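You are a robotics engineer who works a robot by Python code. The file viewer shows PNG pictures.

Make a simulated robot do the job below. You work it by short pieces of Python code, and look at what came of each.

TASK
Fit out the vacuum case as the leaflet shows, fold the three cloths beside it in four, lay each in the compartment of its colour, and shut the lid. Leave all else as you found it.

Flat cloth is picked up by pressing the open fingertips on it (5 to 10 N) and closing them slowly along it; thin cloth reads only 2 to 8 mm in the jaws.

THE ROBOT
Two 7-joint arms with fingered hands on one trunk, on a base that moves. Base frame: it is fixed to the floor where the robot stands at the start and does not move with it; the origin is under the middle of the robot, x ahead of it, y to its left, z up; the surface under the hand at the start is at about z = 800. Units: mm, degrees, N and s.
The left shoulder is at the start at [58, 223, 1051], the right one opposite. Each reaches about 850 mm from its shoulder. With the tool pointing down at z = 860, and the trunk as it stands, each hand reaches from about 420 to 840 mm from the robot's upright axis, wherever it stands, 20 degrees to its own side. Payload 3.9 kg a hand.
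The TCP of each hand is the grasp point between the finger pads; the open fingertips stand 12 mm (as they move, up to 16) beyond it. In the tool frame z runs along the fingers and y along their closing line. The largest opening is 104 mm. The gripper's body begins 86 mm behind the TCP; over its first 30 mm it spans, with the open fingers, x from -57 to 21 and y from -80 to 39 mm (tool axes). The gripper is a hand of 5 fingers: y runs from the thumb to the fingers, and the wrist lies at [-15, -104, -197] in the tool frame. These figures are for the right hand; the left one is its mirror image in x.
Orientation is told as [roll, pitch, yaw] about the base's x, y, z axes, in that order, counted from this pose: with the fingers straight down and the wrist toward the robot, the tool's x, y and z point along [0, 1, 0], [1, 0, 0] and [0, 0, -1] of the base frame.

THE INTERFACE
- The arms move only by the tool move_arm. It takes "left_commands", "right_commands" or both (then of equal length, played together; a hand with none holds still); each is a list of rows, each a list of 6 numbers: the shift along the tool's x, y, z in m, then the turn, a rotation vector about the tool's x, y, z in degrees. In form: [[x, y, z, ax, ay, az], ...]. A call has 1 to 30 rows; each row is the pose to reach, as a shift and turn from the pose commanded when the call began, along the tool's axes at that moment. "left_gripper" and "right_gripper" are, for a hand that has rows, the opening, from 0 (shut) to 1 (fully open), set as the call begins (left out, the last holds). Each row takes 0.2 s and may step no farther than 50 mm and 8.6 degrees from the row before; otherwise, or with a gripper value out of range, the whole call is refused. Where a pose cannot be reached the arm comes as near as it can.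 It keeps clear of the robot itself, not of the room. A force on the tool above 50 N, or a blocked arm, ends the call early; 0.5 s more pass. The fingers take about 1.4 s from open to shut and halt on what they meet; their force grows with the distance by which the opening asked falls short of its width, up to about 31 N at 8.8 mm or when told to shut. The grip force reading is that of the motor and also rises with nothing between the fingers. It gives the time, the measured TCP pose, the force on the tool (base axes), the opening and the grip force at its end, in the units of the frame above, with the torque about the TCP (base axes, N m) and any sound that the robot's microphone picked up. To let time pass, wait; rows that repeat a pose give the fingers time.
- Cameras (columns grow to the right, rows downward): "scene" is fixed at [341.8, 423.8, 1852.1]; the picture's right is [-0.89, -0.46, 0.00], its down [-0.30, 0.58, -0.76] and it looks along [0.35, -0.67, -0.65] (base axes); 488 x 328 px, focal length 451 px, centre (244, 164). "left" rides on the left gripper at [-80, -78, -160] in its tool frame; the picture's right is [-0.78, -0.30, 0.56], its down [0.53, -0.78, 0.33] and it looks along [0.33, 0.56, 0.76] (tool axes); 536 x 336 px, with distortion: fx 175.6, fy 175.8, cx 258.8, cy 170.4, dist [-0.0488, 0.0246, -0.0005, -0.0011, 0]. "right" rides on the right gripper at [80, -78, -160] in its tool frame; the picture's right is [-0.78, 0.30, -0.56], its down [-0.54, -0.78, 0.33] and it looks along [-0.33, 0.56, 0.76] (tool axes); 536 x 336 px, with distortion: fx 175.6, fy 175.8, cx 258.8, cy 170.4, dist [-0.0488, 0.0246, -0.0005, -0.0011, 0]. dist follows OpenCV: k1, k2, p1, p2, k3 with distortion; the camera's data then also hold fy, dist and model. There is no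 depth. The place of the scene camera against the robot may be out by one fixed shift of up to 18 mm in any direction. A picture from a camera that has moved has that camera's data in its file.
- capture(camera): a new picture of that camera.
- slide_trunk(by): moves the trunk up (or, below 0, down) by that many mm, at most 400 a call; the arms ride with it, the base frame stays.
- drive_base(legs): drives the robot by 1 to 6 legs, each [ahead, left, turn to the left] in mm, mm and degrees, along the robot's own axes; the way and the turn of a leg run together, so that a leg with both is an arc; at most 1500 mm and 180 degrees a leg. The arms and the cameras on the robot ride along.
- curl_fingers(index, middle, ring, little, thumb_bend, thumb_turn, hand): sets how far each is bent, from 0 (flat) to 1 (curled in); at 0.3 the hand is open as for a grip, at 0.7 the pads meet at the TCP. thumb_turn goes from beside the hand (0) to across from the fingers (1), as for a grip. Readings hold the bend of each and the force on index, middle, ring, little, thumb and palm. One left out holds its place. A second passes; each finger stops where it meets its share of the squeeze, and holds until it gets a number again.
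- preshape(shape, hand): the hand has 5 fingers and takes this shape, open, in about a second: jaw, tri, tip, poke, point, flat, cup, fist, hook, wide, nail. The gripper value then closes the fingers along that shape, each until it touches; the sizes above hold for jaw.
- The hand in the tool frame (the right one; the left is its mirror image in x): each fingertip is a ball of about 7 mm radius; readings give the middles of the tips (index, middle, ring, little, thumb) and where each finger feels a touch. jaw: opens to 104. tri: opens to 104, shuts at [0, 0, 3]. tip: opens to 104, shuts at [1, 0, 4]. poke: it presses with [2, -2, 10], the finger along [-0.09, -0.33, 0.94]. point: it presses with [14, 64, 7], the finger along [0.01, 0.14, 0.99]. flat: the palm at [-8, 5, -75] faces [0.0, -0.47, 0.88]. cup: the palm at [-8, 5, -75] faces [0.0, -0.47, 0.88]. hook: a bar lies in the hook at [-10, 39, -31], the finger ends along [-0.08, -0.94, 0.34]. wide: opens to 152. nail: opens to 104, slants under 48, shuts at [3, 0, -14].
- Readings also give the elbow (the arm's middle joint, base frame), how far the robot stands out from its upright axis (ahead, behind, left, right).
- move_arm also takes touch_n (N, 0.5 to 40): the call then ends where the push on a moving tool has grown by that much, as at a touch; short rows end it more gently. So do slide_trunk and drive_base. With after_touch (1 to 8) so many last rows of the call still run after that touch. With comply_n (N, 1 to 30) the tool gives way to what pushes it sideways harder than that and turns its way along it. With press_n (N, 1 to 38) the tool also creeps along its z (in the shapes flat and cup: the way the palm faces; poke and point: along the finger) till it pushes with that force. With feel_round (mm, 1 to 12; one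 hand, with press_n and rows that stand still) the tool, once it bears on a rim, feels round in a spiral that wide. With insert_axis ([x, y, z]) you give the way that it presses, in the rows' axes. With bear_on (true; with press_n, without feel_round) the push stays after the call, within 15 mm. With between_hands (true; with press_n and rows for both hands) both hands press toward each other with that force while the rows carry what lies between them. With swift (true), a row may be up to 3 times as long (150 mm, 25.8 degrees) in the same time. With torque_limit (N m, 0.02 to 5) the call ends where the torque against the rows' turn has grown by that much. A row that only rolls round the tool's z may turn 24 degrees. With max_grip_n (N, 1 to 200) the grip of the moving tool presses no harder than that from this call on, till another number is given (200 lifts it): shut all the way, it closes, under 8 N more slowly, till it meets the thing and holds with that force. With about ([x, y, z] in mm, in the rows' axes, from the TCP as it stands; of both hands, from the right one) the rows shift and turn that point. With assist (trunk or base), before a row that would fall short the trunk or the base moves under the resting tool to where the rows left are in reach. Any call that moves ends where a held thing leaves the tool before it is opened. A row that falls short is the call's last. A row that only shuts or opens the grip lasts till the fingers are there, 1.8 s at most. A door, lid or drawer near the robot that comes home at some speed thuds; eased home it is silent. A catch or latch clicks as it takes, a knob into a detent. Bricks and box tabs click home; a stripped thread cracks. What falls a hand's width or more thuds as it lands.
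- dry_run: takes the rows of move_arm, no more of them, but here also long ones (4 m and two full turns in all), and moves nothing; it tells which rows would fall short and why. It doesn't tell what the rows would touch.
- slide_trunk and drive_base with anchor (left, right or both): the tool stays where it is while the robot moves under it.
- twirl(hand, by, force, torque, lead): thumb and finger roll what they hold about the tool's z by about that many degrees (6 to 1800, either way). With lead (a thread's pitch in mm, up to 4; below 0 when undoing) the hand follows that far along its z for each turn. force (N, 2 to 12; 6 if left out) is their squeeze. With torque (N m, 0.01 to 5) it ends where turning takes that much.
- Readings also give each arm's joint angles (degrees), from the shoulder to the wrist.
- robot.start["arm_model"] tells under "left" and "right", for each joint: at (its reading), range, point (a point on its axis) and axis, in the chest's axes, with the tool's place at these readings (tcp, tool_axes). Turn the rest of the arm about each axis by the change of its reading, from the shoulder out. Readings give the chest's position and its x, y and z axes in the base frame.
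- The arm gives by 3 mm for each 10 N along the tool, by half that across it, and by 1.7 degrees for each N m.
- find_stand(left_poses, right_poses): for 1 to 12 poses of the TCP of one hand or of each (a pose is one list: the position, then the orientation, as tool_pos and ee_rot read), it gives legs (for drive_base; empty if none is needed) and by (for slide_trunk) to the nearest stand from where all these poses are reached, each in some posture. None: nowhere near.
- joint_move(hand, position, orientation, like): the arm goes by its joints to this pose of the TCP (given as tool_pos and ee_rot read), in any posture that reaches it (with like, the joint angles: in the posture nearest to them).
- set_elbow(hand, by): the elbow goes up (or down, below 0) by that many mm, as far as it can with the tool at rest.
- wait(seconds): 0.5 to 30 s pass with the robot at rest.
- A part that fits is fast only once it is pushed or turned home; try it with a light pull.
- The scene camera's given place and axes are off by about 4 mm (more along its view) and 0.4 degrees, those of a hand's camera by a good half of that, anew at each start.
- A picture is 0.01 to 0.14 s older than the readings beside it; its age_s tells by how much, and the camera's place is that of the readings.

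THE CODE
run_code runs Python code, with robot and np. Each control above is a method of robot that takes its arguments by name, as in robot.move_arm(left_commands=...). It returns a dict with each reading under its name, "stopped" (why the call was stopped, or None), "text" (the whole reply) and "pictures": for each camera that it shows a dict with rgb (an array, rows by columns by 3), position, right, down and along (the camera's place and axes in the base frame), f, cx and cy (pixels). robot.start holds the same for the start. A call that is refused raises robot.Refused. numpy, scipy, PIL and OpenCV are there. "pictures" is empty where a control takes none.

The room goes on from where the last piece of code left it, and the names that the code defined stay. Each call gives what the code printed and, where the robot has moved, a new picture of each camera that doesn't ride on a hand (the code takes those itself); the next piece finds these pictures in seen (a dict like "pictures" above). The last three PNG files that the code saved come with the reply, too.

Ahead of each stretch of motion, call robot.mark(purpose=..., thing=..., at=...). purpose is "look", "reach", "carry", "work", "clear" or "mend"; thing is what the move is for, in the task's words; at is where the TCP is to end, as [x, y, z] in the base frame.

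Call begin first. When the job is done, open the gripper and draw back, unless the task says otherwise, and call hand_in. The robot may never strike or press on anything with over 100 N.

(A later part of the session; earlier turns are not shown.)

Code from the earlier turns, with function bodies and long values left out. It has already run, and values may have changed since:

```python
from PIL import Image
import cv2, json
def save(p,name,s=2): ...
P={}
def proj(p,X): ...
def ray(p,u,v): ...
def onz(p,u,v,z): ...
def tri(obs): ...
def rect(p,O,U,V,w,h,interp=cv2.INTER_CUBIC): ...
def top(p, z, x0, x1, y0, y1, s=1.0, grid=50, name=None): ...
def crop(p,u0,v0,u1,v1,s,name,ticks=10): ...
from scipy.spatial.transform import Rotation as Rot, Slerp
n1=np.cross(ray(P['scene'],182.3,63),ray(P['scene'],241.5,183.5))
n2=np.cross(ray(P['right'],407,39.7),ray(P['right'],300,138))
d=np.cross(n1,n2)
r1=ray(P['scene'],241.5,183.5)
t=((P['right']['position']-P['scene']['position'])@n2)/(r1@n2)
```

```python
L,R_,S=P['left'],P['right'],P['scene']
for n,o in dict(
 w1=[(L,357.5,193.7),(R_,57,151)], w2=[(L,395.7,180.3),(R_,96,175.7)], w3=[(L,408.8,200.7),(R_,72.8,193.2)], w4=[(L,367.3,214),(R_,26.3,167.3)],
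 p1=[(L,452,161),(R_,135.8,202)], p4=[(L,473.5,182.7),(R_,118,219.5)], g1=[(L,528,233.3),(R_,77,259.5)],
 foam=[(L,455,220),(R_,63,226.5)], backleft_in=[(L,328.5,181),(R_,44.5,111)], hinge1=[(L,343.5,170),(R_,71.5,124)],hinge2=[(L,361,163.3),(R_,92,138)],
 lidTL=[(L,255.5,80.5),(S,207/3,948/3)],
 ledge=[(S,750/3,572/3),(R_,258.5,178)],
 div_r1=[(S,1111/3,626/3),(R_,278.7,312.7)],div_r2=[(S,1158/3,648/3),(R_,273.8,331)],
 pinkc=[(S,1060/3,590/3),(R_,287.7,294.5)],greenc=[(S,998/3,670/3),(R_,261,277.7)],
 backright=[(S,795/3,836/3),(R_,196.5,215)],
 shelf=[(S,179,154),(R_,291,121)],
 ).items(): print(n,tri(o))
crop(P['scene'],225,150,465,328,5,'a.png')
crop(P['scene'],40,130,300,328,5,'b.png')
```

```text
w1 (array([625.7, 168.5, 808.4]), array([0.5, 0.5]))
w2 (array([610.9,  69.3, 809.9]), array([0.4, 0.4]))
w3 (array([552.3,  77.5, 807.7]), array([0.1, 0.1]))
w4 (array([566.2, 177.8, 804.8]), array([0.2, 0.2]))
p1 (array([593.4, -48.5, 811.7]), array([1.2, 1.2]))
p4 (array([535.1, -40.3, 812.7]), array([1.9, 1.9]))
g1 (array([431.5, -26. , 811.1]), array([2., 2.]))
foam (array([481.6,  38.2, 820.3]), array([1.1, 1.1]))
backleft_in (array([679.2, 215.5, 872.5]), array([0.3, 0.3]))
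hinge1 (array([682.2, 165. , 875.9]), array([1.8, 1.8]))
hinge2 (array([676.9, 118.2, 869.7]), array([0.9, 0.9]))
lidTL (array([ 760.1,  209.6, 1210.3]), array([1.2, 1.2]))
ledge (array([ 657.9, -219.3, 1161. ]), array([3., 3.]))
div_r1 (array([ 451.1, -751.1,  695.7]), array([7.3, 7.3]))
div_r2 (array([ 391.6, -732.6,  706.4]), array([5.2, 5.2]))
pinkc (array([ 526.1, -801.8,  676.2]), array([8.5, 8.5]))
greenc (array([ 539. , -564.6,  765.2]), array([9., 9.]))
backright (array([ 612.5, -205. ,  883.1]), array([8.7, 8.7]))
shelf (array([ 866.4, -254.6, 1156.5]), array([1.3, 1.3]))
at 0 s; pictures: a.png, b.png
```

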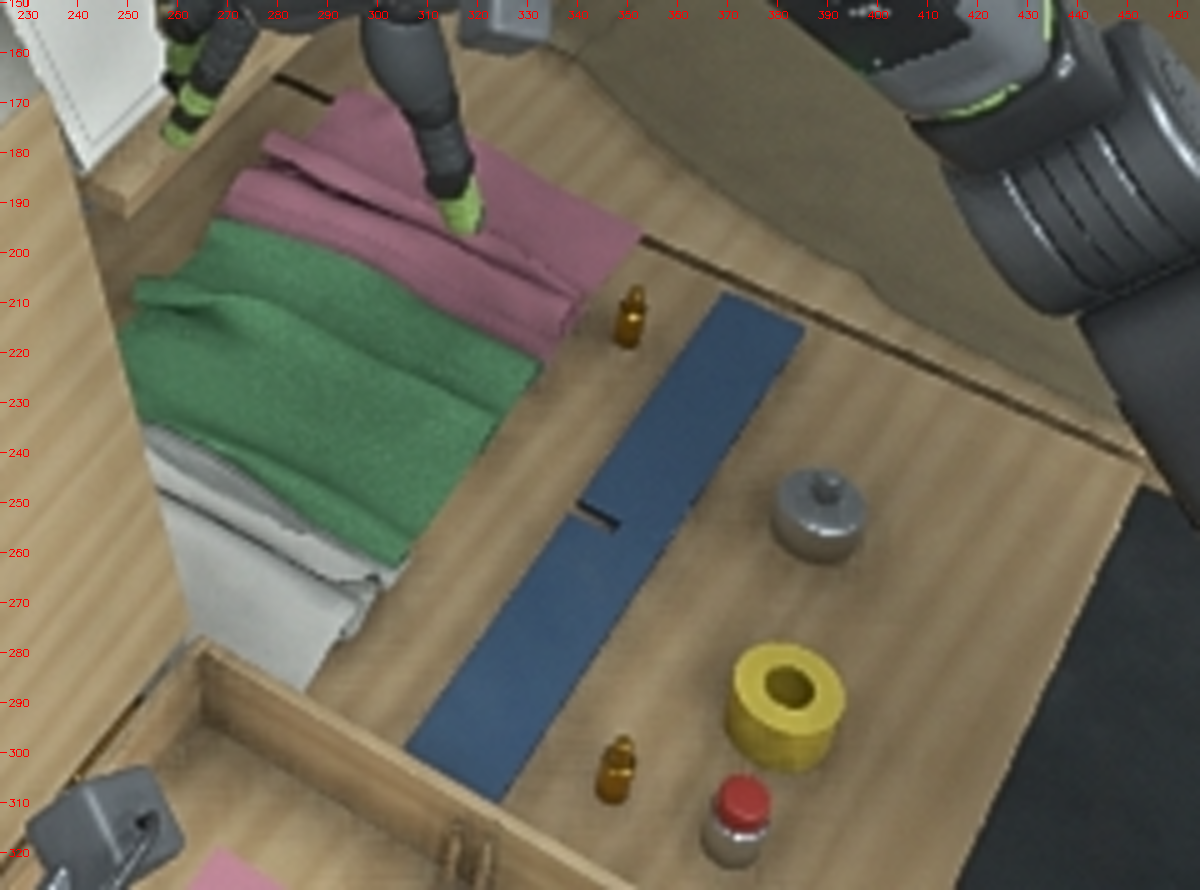

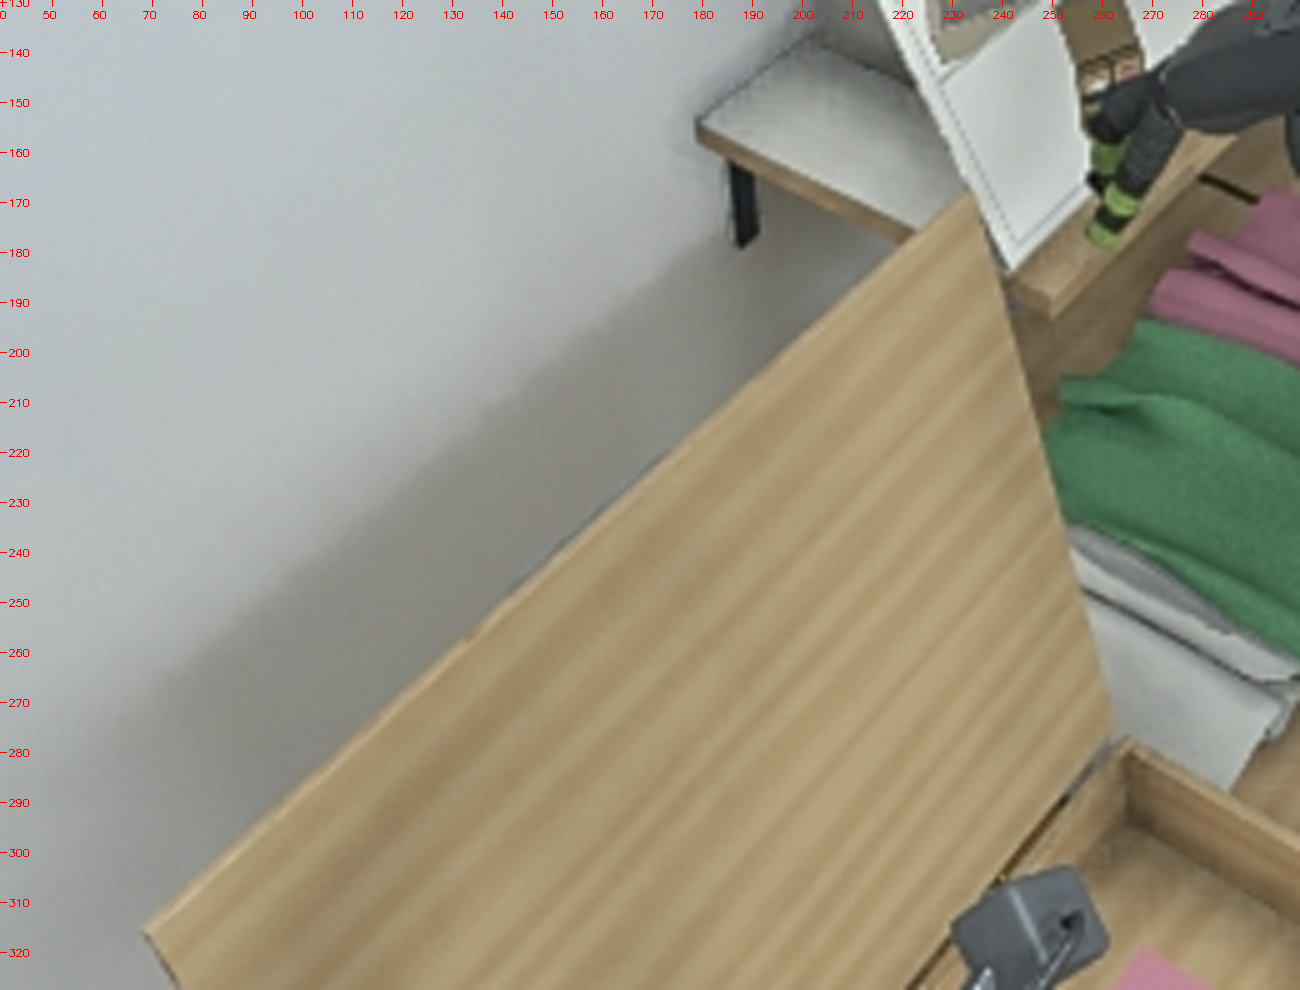

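```python
R0=np.array([[0,1,0],[1,0,0],[0,0,-1.]]).T
def RR(rpy): return Rot.from_euler('xyz',rpy,degrees=True).as_matrix()@R0
def RPY(R): return Rot.from_matrix(R@R0.T).as_euler('xyz',degrees=True)
def ax(a,deg): 
    a=np.asarray(a,float); return Rot.from_rotvec(a/np.linalg.norm(a)*np.radians(deg)).as_matrix()
st=dict(robot.start)
CMD={h:[np.array(st[h+'_tool_pos'],float),RR(st[h+'_ee_rot'])] for h in ('left','right')}
def upd(r):
    global st
    for k,v in r.items():
        if k not in('pictures',): st[k]=v
    return r
def meas(h): return np.array(st[h+'_tool_pos'],float),RR(st[h+'_ee_rot'])
def sync(h=None):
    for k in ([h] if h else ['left','right']): CMD[k]=list(meas(k))
def show(h=None,fing=False):
    for k in ([h] if h else ['left','right']):
        print(k,st[k+'_tool_pos'],st[k+'_ee_rot'],'F',st[k+'_contact_force'],'T',st[k+'_wrist_torque'],'open',st[k+'_opening'],'grip',st[k+'_grip_force'],'q',st[k+'_joint angles'])
        if fing: print('   tips',st[k+'_fingertips'],'ff',st[k+'_finger forces'],'bend',st[k+'_bend'])
    print('  t',st['time_s'],'stopped',st.get('stopped'),'base',st['robot x, y, heading'],'chest',st['chest position'])
AM=robot.start['arm_model']
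def fk(h,q,chest=None):
    m=AM[h]; Rm=np.eye(3); t=np.zeros(3); pts=[];axs=[]
    for i in range(7):
        a=np.array(m['axis'][i]); p=np.array(m['point'][i])
        pts.append(Rm@p+t); axs.append(Rm@a)
        Ri=ax(a,q[i]-m['at'][i]); t=t+Rm@(p-Ri@p); Rm=Rm@Ri
    p=Rm@np.array(m['tcp'])+t; R=Rm@np.array(m['tool_axes']).T
    cp,cR=chest if chest is not None else (np.array(st['chest position']),np.array(st['chest axes']).T)
    return cR@p+cp,cR@R,np.array(pts)@cR.T+cp,np.array(axs)@cR.T
def ik(h,p,R,q0=None,chest=None,it=150,marg=3):
    q=np.array(st[h+'_joint angles'] if q0 is None else q0,float); rg=np.array(AM[h]['range'])
    for i in range(it):
        pp,Rr,pts,axs=fk(h,q,chest)
        e=np.r_[p-pp,Rot.from_matrix(R@Rr.T).as_rotvec()*200]
        if np.linalg.norm(e)<0.3: break
        J=np.vstack([np.cross(axs,pp-pts).T,axs.T*200])
        w=np.ones(7)
        for k in range(2):
            Jw=J*w; dq=w*(Jw.T@np.linalg.solve(Jw@Jw.T+100*np.eye(6),e))
            w=np.where(((q<=rg[:,0]+marg+.01)&(dq<0))|((q>=rg[:,1]-marg-.01)&(dq>0)),0,w)
        dq=np.degrees(dq); dq*=min(1,10/max(np.abs(dq).max(),1e-9))
        q=np.clip(q+dq,rg[:,0]+marg,rg[:,1]-marg)
    return q,np.linalg.norm(e)
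def path(h,wps,step=40,astep=7.5,n=None):
    """wps: list of (pos,R[,step]) ; returns list of absolute poses"""
    p0,Ra=CMD[h]; out=[]
    for w in wps:
        p1=np.array(w[0],float); Rb=Ra if w[1] is None else (w[1] if np.shape(w[1])==(3,3) else RR(w[1]))
        s=w[2] if len(w)>2 else step
        rv=Rot.from_matrix(Rb@Ra.T).as_rotvec()
        k=max(1,int(np.ceil(max(np.linalg.norm(p1-p0)/s,np.degrees(np.linalg.norm(rv))/astep)-1e-6)))
        if n: k=n
        for i in range(1,k+1): out.append((p0+(p1-p0)*i/k,Rot.from_rotvec(rv*i/k).as_matrix()@Ra))
        p0,Ra=p1,Rb
    return out
def rows(h,poses):
    p0,Ra=CMD[h]
    return [list(map(float,np.r_[Ra.T@(p-p0)/1000,np.degrees(Rot.from_matrix(Ra.T@R).as_rotvec())])) for p,R in poses]
def dry(h,poses):
    if len(poses)>30:
        idx=np.unique(np.linspace(0,len(poses)-1,30).round().astype(int)); poses=[poses[i] for i in idx]
    r=robot.dry_run(**{h+'_commands':rows(h,poses)}); return r['text']
for h in ('left','right'): print(fk(h,st[h+'_joint angles'])[0],st[h+'_tool_pos'])
# hand camera model
CAMT={'right':(np.array([80,-78,-160.]),),'left':(np.array([-80,-78,-160.]),)}
CAMR={}
for h in ('left','right'):
    p,R=meas(h); c=P[h]
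    CAMR[h]=R.T@np.array([c['right'],c['down'],c['along']]).T
    print(h,R.T@(c['position']-p),CAMR[h].T)
def camat(h,p,R):
    c=dict(P[h]); c['position']=p+R@CAMT[h][0]; M=R@CAMR[h]; c['right'],c['down'],c['along']=M.T; return c
LEAF=np.array([[834,-258,1404],[778,-661,1404],[626,-630,1163],[681,-226,1163.]])
nL=np.cross(LEAF[1]-LEAF[0],LEAF[3]-LEAF[0]); nL/=np.linalg.norm(nL); print(nL)
for p,rpy in [([600,-560,1300],[0,-50,-15]),([610,-520,1310],[0,-40,-20]),([590,-500,1300],[0,-35,-20])]:
    c=camat('right',np.array(p,float),RR(rpy)); print(p,rpy,c['position'].round(),proj(c,LEAF).round().tolist(), (np.array(p)-LEAF[0])@nL,(np.array(p)+RR(rpy)@[0,66,10]-LEAF[0])@nL)
    print(ik('right',np.array(p,float),RR(rpy)))
print(dry('right',path('right',[([590,-500,1300],[0,-35,-20])])))
```

```text
[ 559.74203679  269.15411743 1220.54682025] [563.5, 269.0, 1218.1]
[ 571.19437806 -188.34989763 1251.29204237] [574.2, -189.6, 1248.9]
left [ -81.27819027  -79.17843424 -159.32043604] [[-0.77592891 -0.29603054  0.55707262]
 [ 0.53468013 -0.77712024  0.33192415]
 [ 0.33462914  0.55543049  0.76124887]]
right [  81.2258364   -78.68401045 -159.1       ] [[-0.77606413  0.29811079 -0.5556    ]
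 [-0.53621143 -0.775833    0.3326    ]
 [-0.331961    0.55606215  0.762     ]]
[ 0.83156885 -0.11555299 -0.54326859]
[600, -560, 1300] [0, -50, -15] [ 454. -438. 1343.] [[25.0, -85.0], [282.0, 139.0], [228.0, 282.0], [-7237.0, -605.0]] -103.19017399745525 -85.43779465373146
(array([ 127.4910729 ,   67.5639269 ,  -69.08317516,   72.686953  ,
       -119.50696076,   53.83329591, -162.95233684]), np.float64(0.09646105266360286))
[610, -520, 1310] [0, -40, -20] [ 485. -389. 1382.] [[13.0, -125.0], [298.0, 137.0], [245.0, 272.0], [-2041.0, 156.0]] -104.92929103846895 -77.0324458885247
(array([ 134.09066585,   57.30054051,  -73.42054255,   66.81624239,
       -123.7476424 ,   68.55995208, -157.63871077]), np.float64(0.005641302452544708))
[590, -500, 1300] [0, -35, -20] [ 471. -372. 1386.] [[64.0, -106.0], [308.0, 128.0], [254.0, 251.0], [-390.0, 134.0]] -118.43904195174363 -85.46276542771407
(array([ 135.60711961,   57.5710666 ,  -73.76941411,   70.52425521,
       -121.98819712,   76.14033046, -155.69238268]), np.float64(0.04363221094598742))
every row is in reach
right fingertips at the last pose, as now bent (base frame): [[638.0, -510.0, 1332.0], [634.0, -527.0, 1332.0], [626.0, -542.0, 1335.0], [609.0, -552.0, 1349.0], [545.0, -483.0, 1266.0]]
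at 0 s; pictures: scene
```

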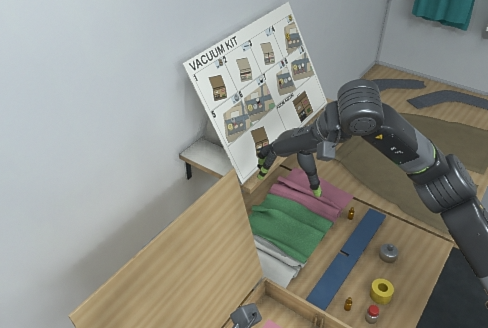

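```python
HAND=np.array([(255,150),(300,133),(330,135),(420,200),(536,228),(536,336),(365,336),(312,238),(225,272),(230,238),(275,188)],np.float32)
def visible(uv):
    return np.array([ (not np.isnan(u)) and 3<u<533 and 3<v<333 and cv2.pointPolygonTest(HAND,(float(u),float(v)),False)<0 for u,v in uv])
def lp(s,t): return LEAF[0]+(LEAF[1]-LEAF[0])*s+(LEAF[3]-LEAF[0])*t
G=np.array([lp(s,t) for s in np.linspace(.05,.97,8) for t in np.linspace(.14,.95,6)])
eu=(LEAF[1]-LEAF[0]); eu/=np.linalg.norm(eu); ev=(LEAF[3]-LEAF[0]); ev/=np.linalg.norm(ev)
rng=np.random.default_rng(0); res=[]
for i in range(6000):
    p=np.array([rng.uniform(480,660),rng.uniform(-650,-250),rng.uniform(1150,1400)]); rpy=np.array([rng.uniform(-40,40),rng.uniform(-70,10),rng.uniform(-45,30)])
    R=RR(rpy); tips=p+np.array([[6,66,10],[-45,64,-10],[0,-66,10],[-20,74,-40]])@R.T
    if ((tips-LEAF[0])@nL).max()>-60 or tips[:,0].max()>610 and tips[:,2].min()<1200: continue
    c=camat('right',p,R); uv=proj(c,G); v=visible(uv)
    if v.mean()<0.85: continue
    J=np.stack([proj(c,G+eu)-uv,proj(c,G+ev)-uv],-1)[v]; s=np.linalg.svd(J,compute_uv=False)[:,1]
    res.append((v.mean(),np.percentile(s,15),s.mean(),p.round(),rpy.round()))
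res.sort(key=lambda r:-(r[0]**3*r[1]))
for r in res[:12]: print(r,ik('right',r[3],RR(r[4]))[1].round(1))
```

```text
(np.float64(0.9791666666666666), np.float64(0.5071259022201401), np.float64(0.5538434283188554), array([ 508., -560., 1263.]), array([ 28., -18., -24.])) 0.0
(np.float64(1.0), np.float64(0.4674992003702691), np.float64(0.4844560378028433), array([ 520., -618., 1335.]), array([ 35., -24., -25.])) 24.0
(np.float64(0.9583333333333334), np.float64(0.5124521390321652), np.float64(0.5476253650771398), array([ 494., -528., 1231.]), array([ 34., -17., -28.])) 0.0
(np.float64(0.9791666666666666), np.float64(0.47722213998608376), np.float64(0.5178764026671216), array([ 507., -644., 1344.]), array([ 13., -17., -11.])) 77.2
(np.float64(1.0), np.float64(0.43761608699170673), np.float64(0.4549983698338444), array([ 497., -635., 1253.]), array([ 31., -24., -12.])) 49.5
(np.float64(0.9583333333333334), np.float64(0.4962861046499085), np.float64(0.588446240894837), array([ 561., -577., 1271.]), array([ 35.,  -3., -24.])) 22.5
(np.float64(1.0), np.float64(0.4313395133764544), np.float64(0.5052063241458675), array([ 507., -547., 1346.]), array([ 28., -29., -36.])) 0.0
(np.float64(0.9583333333333334), np.float64(0.4805279246462604), np.float64(0.5152960561685412), array([ 499., -528., 1270.]), array([ 35., -18., -31.])) 0.3
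(np.float64(0.9166666666666666), np.float64(0.5487559899157588), np.float64(0.5887994650481573), array([ 617., -595., 1350.]), array([ 33., -17., -25.])) 51.2
(np.float64(0.9583333333333334), np.float64(0.4742367656879998), np.float64(0.5269014293037211), array([ 573., -584., 1391.]), array([-20., -27.,  18.])) 169.2
(np.float64(0.9375), np.float64(0.4945171655342035), np.float64(0.5409093452381434), array([ 568., -573., 1354.]), array([ 31., -20., -28.])) 17.6
(np.float64(0.9375), np.float64(0.4881406241348556), np.float64(0.5104998638043443), array([ 483., -378., 1151.]), array([ 40., -20., -28.])) 0.0
at 0 s; pictures: none, as the robot has not moved
```

```python
G=np.array([lp(s,t) for s in np.linspace(.3,.97,7) for t in np.linspace(.14,.85,6)])
res=[]
for i in range(15000):
    p=np.array([rng.uniform(520,720),rng.uniform(-650,-350),rng.uniform(1200,1400)]); rpy=np.array([rng.uniform(-25,30),rng.uniform(-70,0),rng.uniform(-45,20)])
    R=RR(rpy); tips=p+np.array([[6,66,10],[-45,64,-10],[0,-66,10],[-20,74,-40]])@R.T
    if ((tips-LEAF[0])@nL).max()>-50 or tips[:,0].max()>600 and tips[:,2].min()<1200: continue
    c=camat('right',p,R); uv=proj(c,G); v=visible(uv)
    if v.mean()<0.75: continue
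    J=np.stack([proj(c,G+eu)-uv,proj(c,G+ev)-uv],-1)[v]; s=np.linalg.svd(J,compute_uv=False)[:,1]
    res.append((v.mean().round(2),np.percentile(s,15).round(2),s.mean().round(2),p.round(),rpy.round()))
res.sort(key=lambda r:-(r[0]**1.5*r[2]))
n=0
for r in res[:80]:
    e=ik('right',r[3],RR(r[4]))[1]
    if e<1: print(r); n+=1
    if n>12: break
```

```text
(np.float64(0.98), np.float64(0.57), np.float64(0.73), array([ 600., -572., 1295.]), array([ 27., -19., -40.]))
(np.float64(1.0), np.float64(0.47), np.float64(0.66), array([ 575., -547., 1274.]), array([ 22., -33., -41.]))
(np.float64(0.98), np.float64(0.59), np.float64(0.68), array([ 585., -605., 1258.]), array([ 24., -33., -29.]))
(np.float64(1.0), np.float64(0.49), np.float64(0.64), array([ 573., -570., 1341.]), array([ 22., -19., -43.]))
(np.float64(1.0), np.float64(0.47), np.float64(0.63), array([ 538., -550., 1314.]), array([ 19., -23., -44.]))
(np.float64(0.93), np.float64(0.55), np.float64(0.69), array([ 582., -543., 1280.]), array([ 15., -15., -31.]))
(np.float64(0.9), np.float64(0.48), np.float64(0.72), array([ 621., -537., 1312.]), array([  9., -31., -39.]))
(np.float64(0.95), np.float64(0.41), np.float64(0.66), array([ 587., -513., 1277.]), array([  5., -33., -40.]))
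(np.float64(1.0), np.float64(0.39), np.float64(0.61), array([ 595., -517., 1354.]), array([ -1., -22., -34.]))
(np.float64(1.0), np.float64(0.45), np.float64(0.61), array([ 533., -548., 1331.]), array([ 15., -30., -42.]))
(np.float64(0.86), np.float64(0.58), np.float64(0.76), array([ 641., -585., 1324.]), array([ 22., -35., -37.]))
(np.float64(0.88), np.float64(0.49), np.float64(0.73), array([ 629., -537., 1318.]), array([  9., -36., -38.]))
(np.float64(0.95), np.float64(0.46), np.float64(0.65), array([ 569., -549., 1326.]), array([ 17., -31., -44.]))
at 0 s; pictures: none, as the robot has not moved
```

```python
PIC=[]
def run(L=None,R=None,lg=None,rg=None,quiet=False,**kw):
    """L,R lists of absolute poses"""
    n=max(len(L or []),len(R or []))
    pad=lambda A: None if not A else A+[A[-1]]*(n-len(A))
    L,R=pad(L),pad(R); r=None
    for i in range(0,n,30):
        a=dict(kw)
        for h,A,g in(('left',L,lg),('right',R,rg)):
            if A:
                a[h+'_commands']=rows(h,A[i:i+30])
                if g is not None and i==0: a[h+'_gripper']=float(g)
        r=upd(robot.move_arm(**a))
        for h,A in(('left',L),('right',R)):
            if A:
                p,Rm=A[i:i+30][-1]; CMD[h]=[np.array(p,float),Rm]
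                if r['stopped'] or 'press_n' in kw or 'comply_n' in kw: sync(h)
        if r['stopped']: break
    if not quiet: show('left' if not R else 'right' if not L else None)
    ex=[l for l in r['text'].split('\n') if not any(l.startswith(k) for k in('left_','right_','time_s','trunk travel','robot x','stands out','chest '))]
    if ex: print('  >>',' | '.join(ex))
    return r
def go(h,wps,g=None,step=40,astep=7.5,n=None,**kw):
    ps=path(h,wps,step,astep,n)
    return run(L=ps,lg=g,**kw) if h=='left' else run(R=ps,rg=g,**kw)
def cap(c,n=1):
    ps=[robot.capture(camera=c)['pictures'][c] for i in range(n)]
    p=dict(ps[-1]); p['rgb']=np.mean([q['rgb'] for q in ps],0).round().astype(np.uint8)
    p['cam']=c; p['t']=st['time_s']
    if c!='scene': p['tool']=meas(c)
    PIC.append(p); return p
tgt=([595,-560,1300],[18,-25,-38])
wps=[([560,-380,1280],[9,-12,-19]),tgt]
print(dry('right',path('right',wps)))
robot.mark(purpose='look',thing='leaflet',at=tgt[0])
go('right',wps)
LF=cap('right',4)
save(LF,'a.png',2)
Image.fromarray(rect(LF,LEAF[0]-eu*15-ev*10,eu/3,ev/3,1320,960)).save('b.png')
```

```text
every row is in reach
right fingertips at the last pose, as now bent (base frame): [[641.0, -587.0, 1325.0], [634.0, -601.0, 1319.0], [624.0, -615.0, 1318.0], [605.0, -627.0, 1329.0], [554.0, -526.0, 1274.0]]
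right [594.5, -558.5, 1302.0] [18.1, -24.9, -38.0] F [-0.4, -0.4, 0.2] T [0.04, 0.01, 0.06] open 103.7 grip 0.0 q [138.3, 52.3, -72.5, 49.6, -120.0, 78.6, -152.1]
  t 3.2 stopped None base [-1.1, -3.0, -0.1] chest [19.4, -0.4, 1055.8]
  >> right joints allow a turn about the tool's z of: [50.0, -10.0]
at 3 s; pictures: scene, a.png, b.png
```

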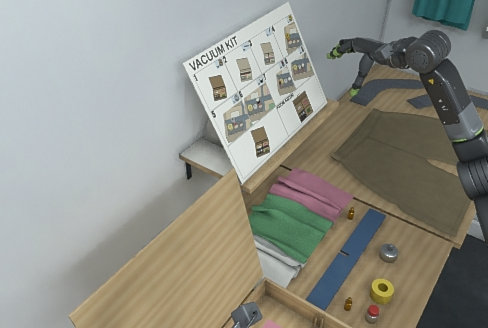

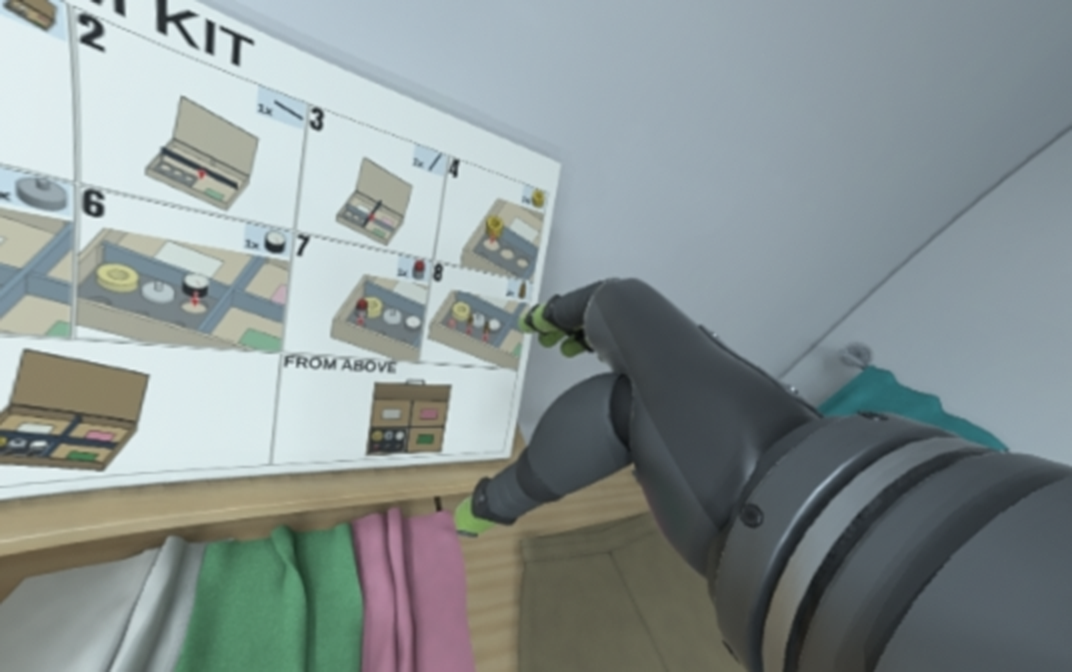

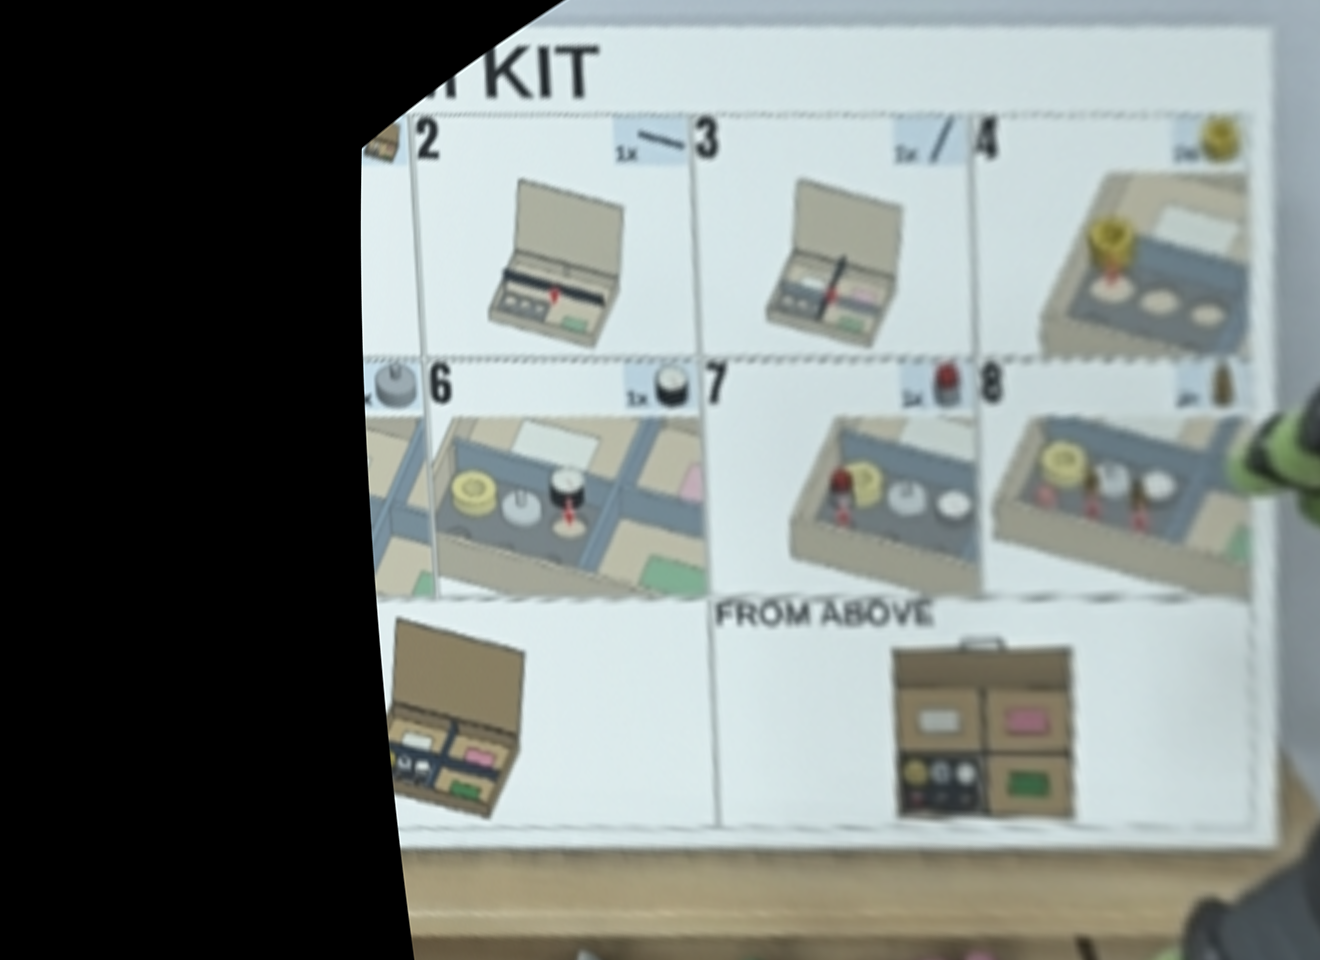

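```python
S1=cap('scene',6)
top(S1,800,100,1100,-1400,-100,1.0,name='a.png')
top(LF,800,450,950,-850,-150,2.0,name='b.png')
Image.fromarray(rect(LF,lp(.2,.1),eu/6,ev/6,1300,900)).save('c.png')
```

```text
at 3 s; pictures: a.png, b.png, c.png
```

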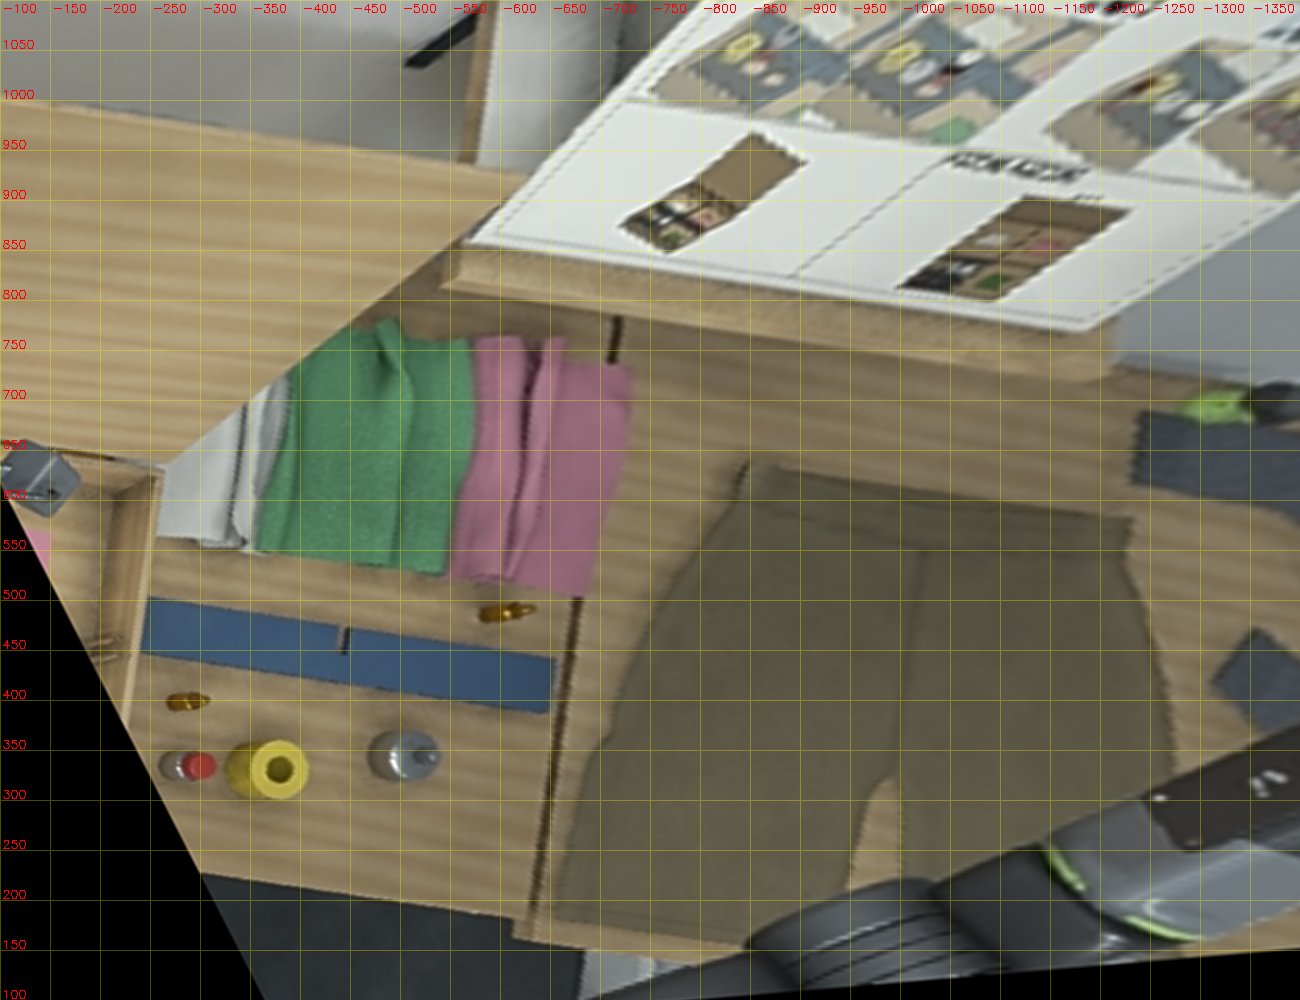

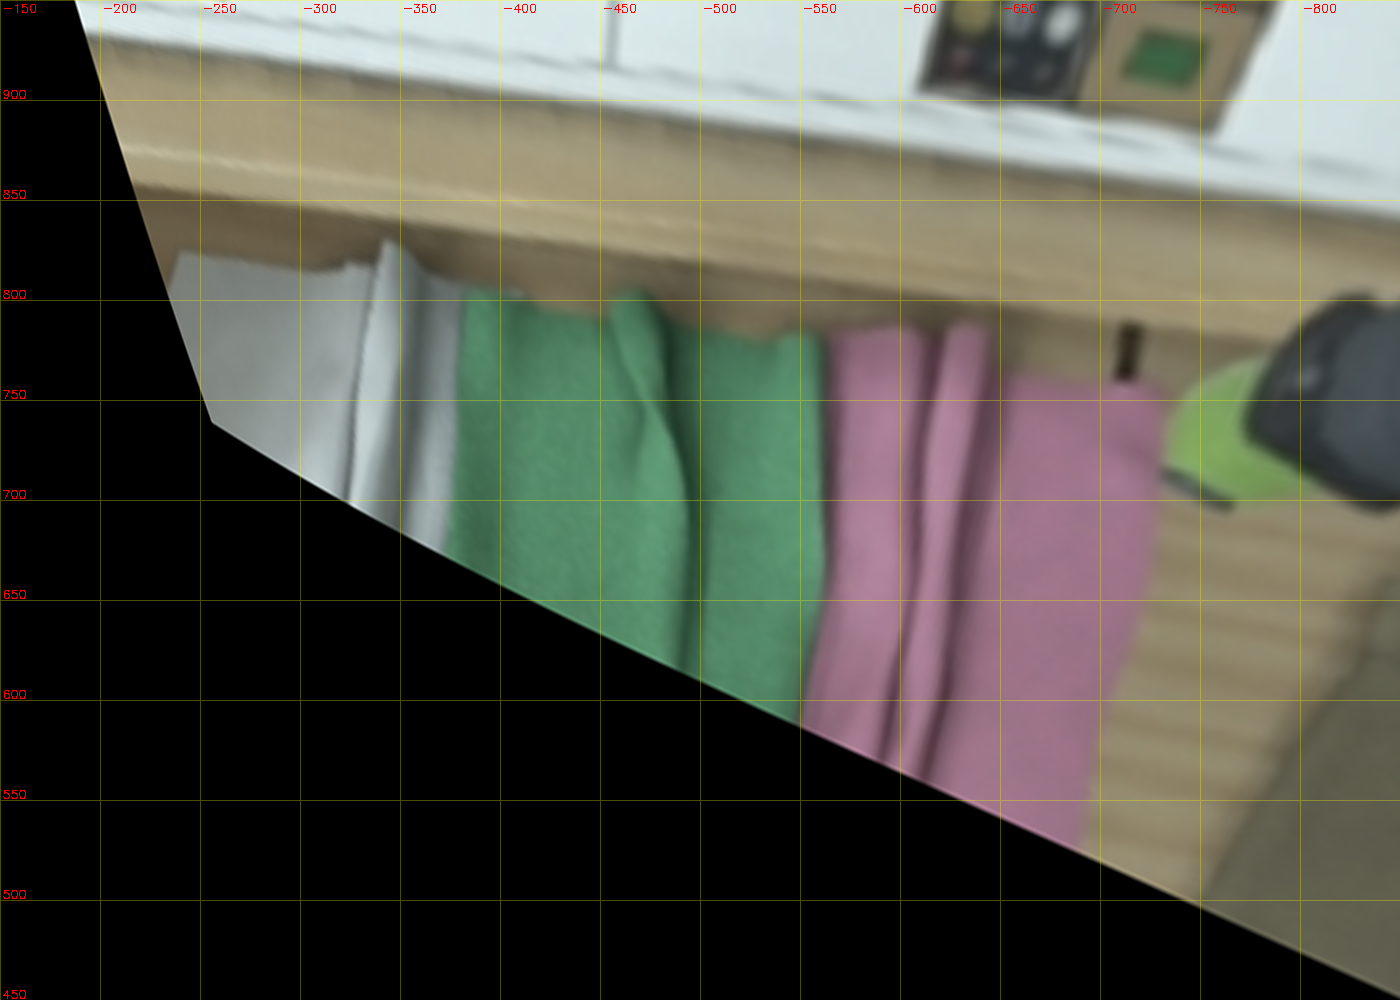

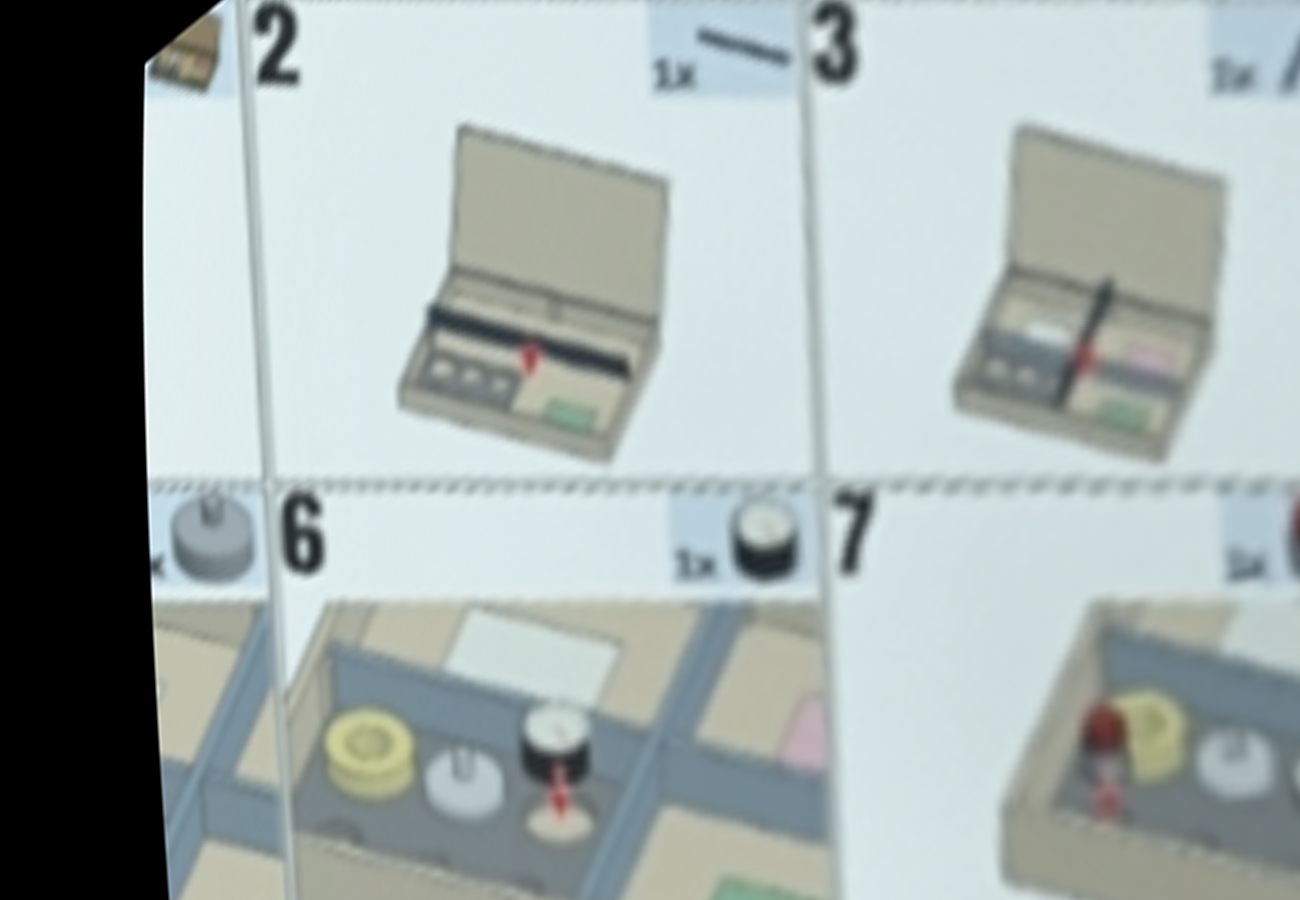

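```python
L1=cap('left',6)
crop(L1,120,200,280,336,7,'a.png')
crop(P['right'],20,85,110,150,12,'b.png')
crop(S1,300,0,488,328,4,'c.png',ticks=20)
```

```text
at 3 s; pictures: a.png, b.png, c.png
```

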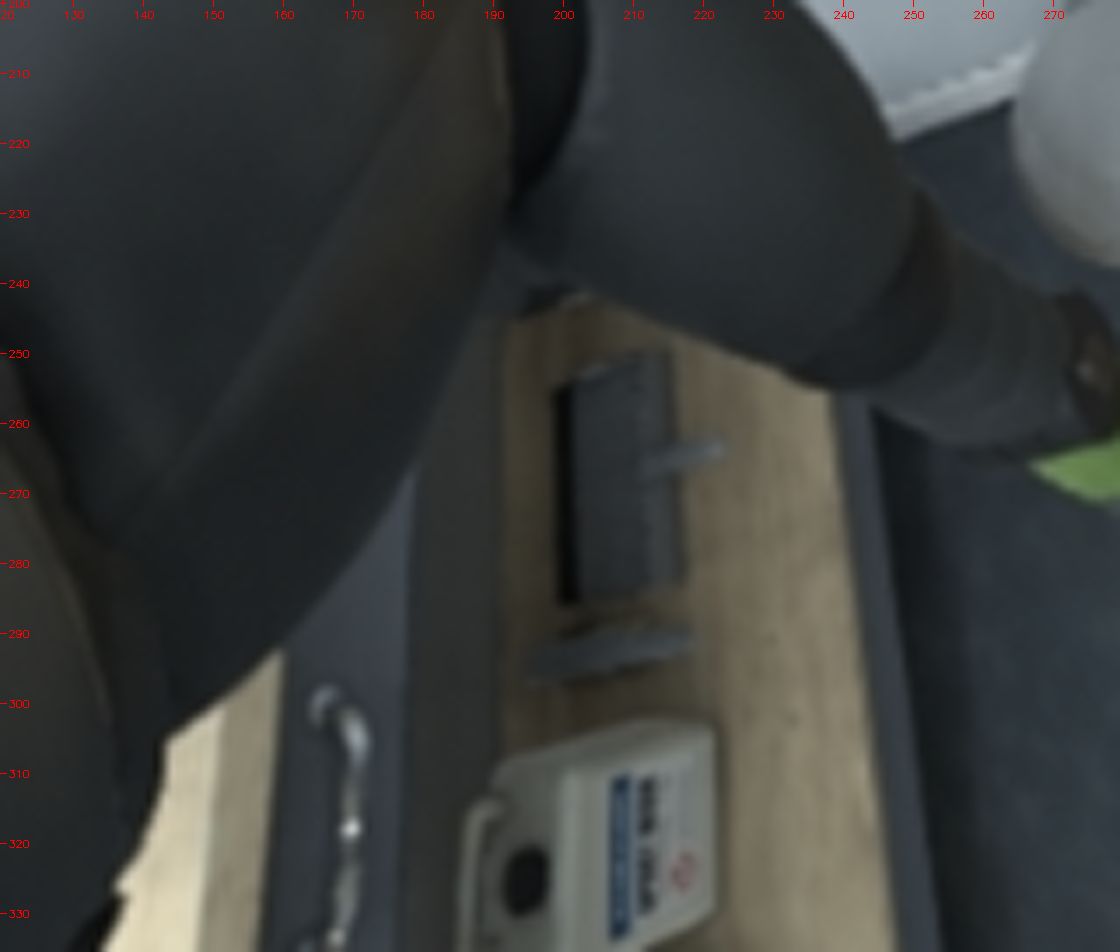

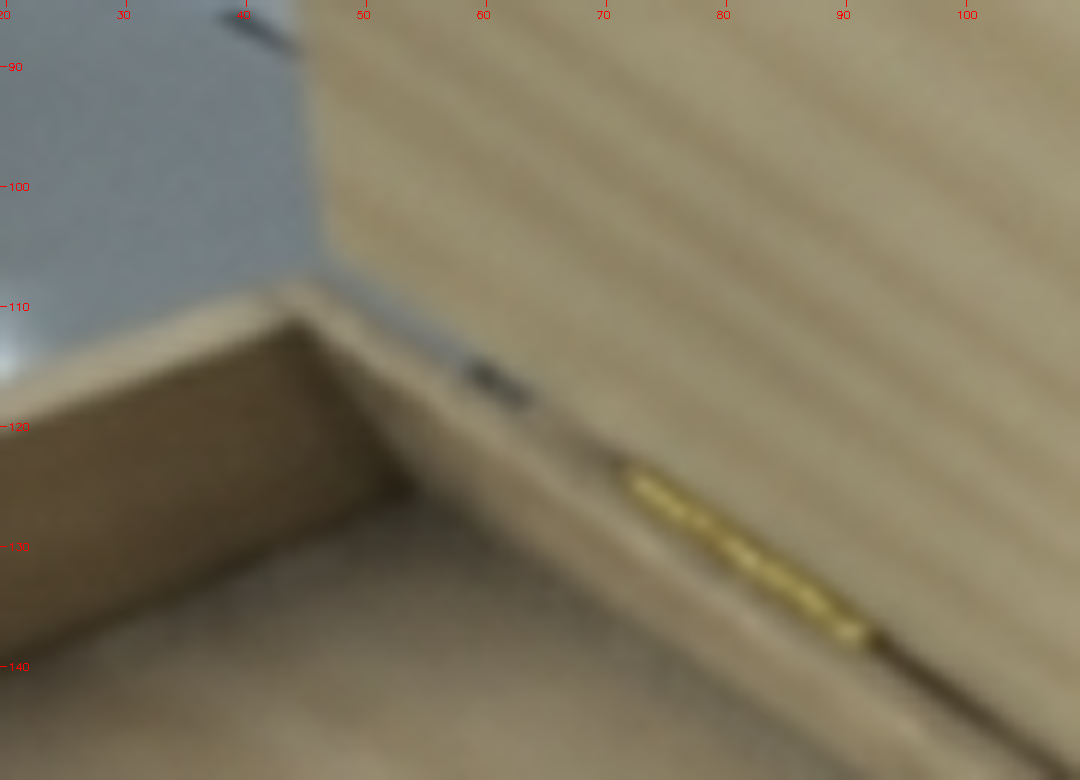

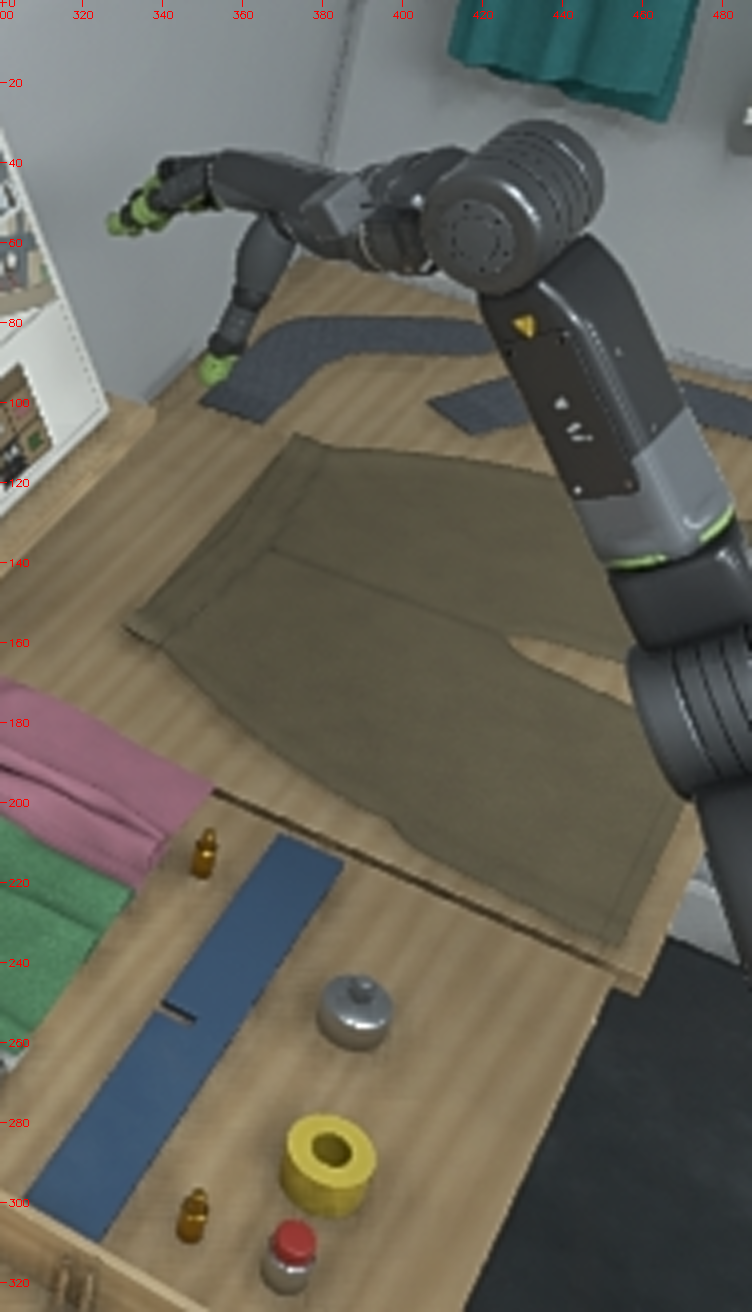

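```python
def base_pose(): return np.array(st['robot x, y, heading'],float)
def drive_to(x,y,hd,**kw):
    b=base_pose(); th=np.radians(hd-b[2]); c,s=np.cos(np.radians(b[2])),np.sin(np.radians(b[2]))
    d=np.array([[c,s],[-s,c]])@(np.array([x,y])-b[:2])
    V=np.eye(2) if abs(th)<1e-6 else np.array([[np.sin(th),-(1-np.cos(th))],[1-np.cos(th),np.sin(th)]])/th
    a=np.linalg.solve(V,d)
    r=upd(robot.drive_base(legs=[[float(a[0]),float(a[1]),float(np.degrees(th))]],**kw)); sync(); show(); return r
robot.mark(purpose='reach',thing='long divider',at=[345,-745,1300])
r=drive_to(-167,-107,-8.2)
L2=cap('left',4); R2=cap('right',4)
save(L2,'a.png'); save(R2,'b.png')
top(L2,800,100,900,-500,500,1.2,name='c.png')
```

```text
left [429.2, 80.8, 1219.6] [0.0, 0.1, -8.2] F [0.4, -0.1, 0.2] T [-0.01, 0.05, 0.01] open 103.8 grip 0.1 q [120.2, 31.6, -46.2, 68.0, 61.5, -115.3, 24.4]
right [345.8, -740.7, 1302.0] [18.1, -24.9, -46.2] F [-0.4, -0.1, -0.3] T [-0.04, -0.02, 0.01] open 103.7 grip 0.0 q [138.3, 52.2, -72.5, 49.5, -120.0, 78.7, -152.0]
  t 5.5 stopped None base [-164.5, -104.8, -8.1] chest [-145.4, -108.5, 1057.7]
at 5 s; pictures: scene, a.png, b.png, c.png
```

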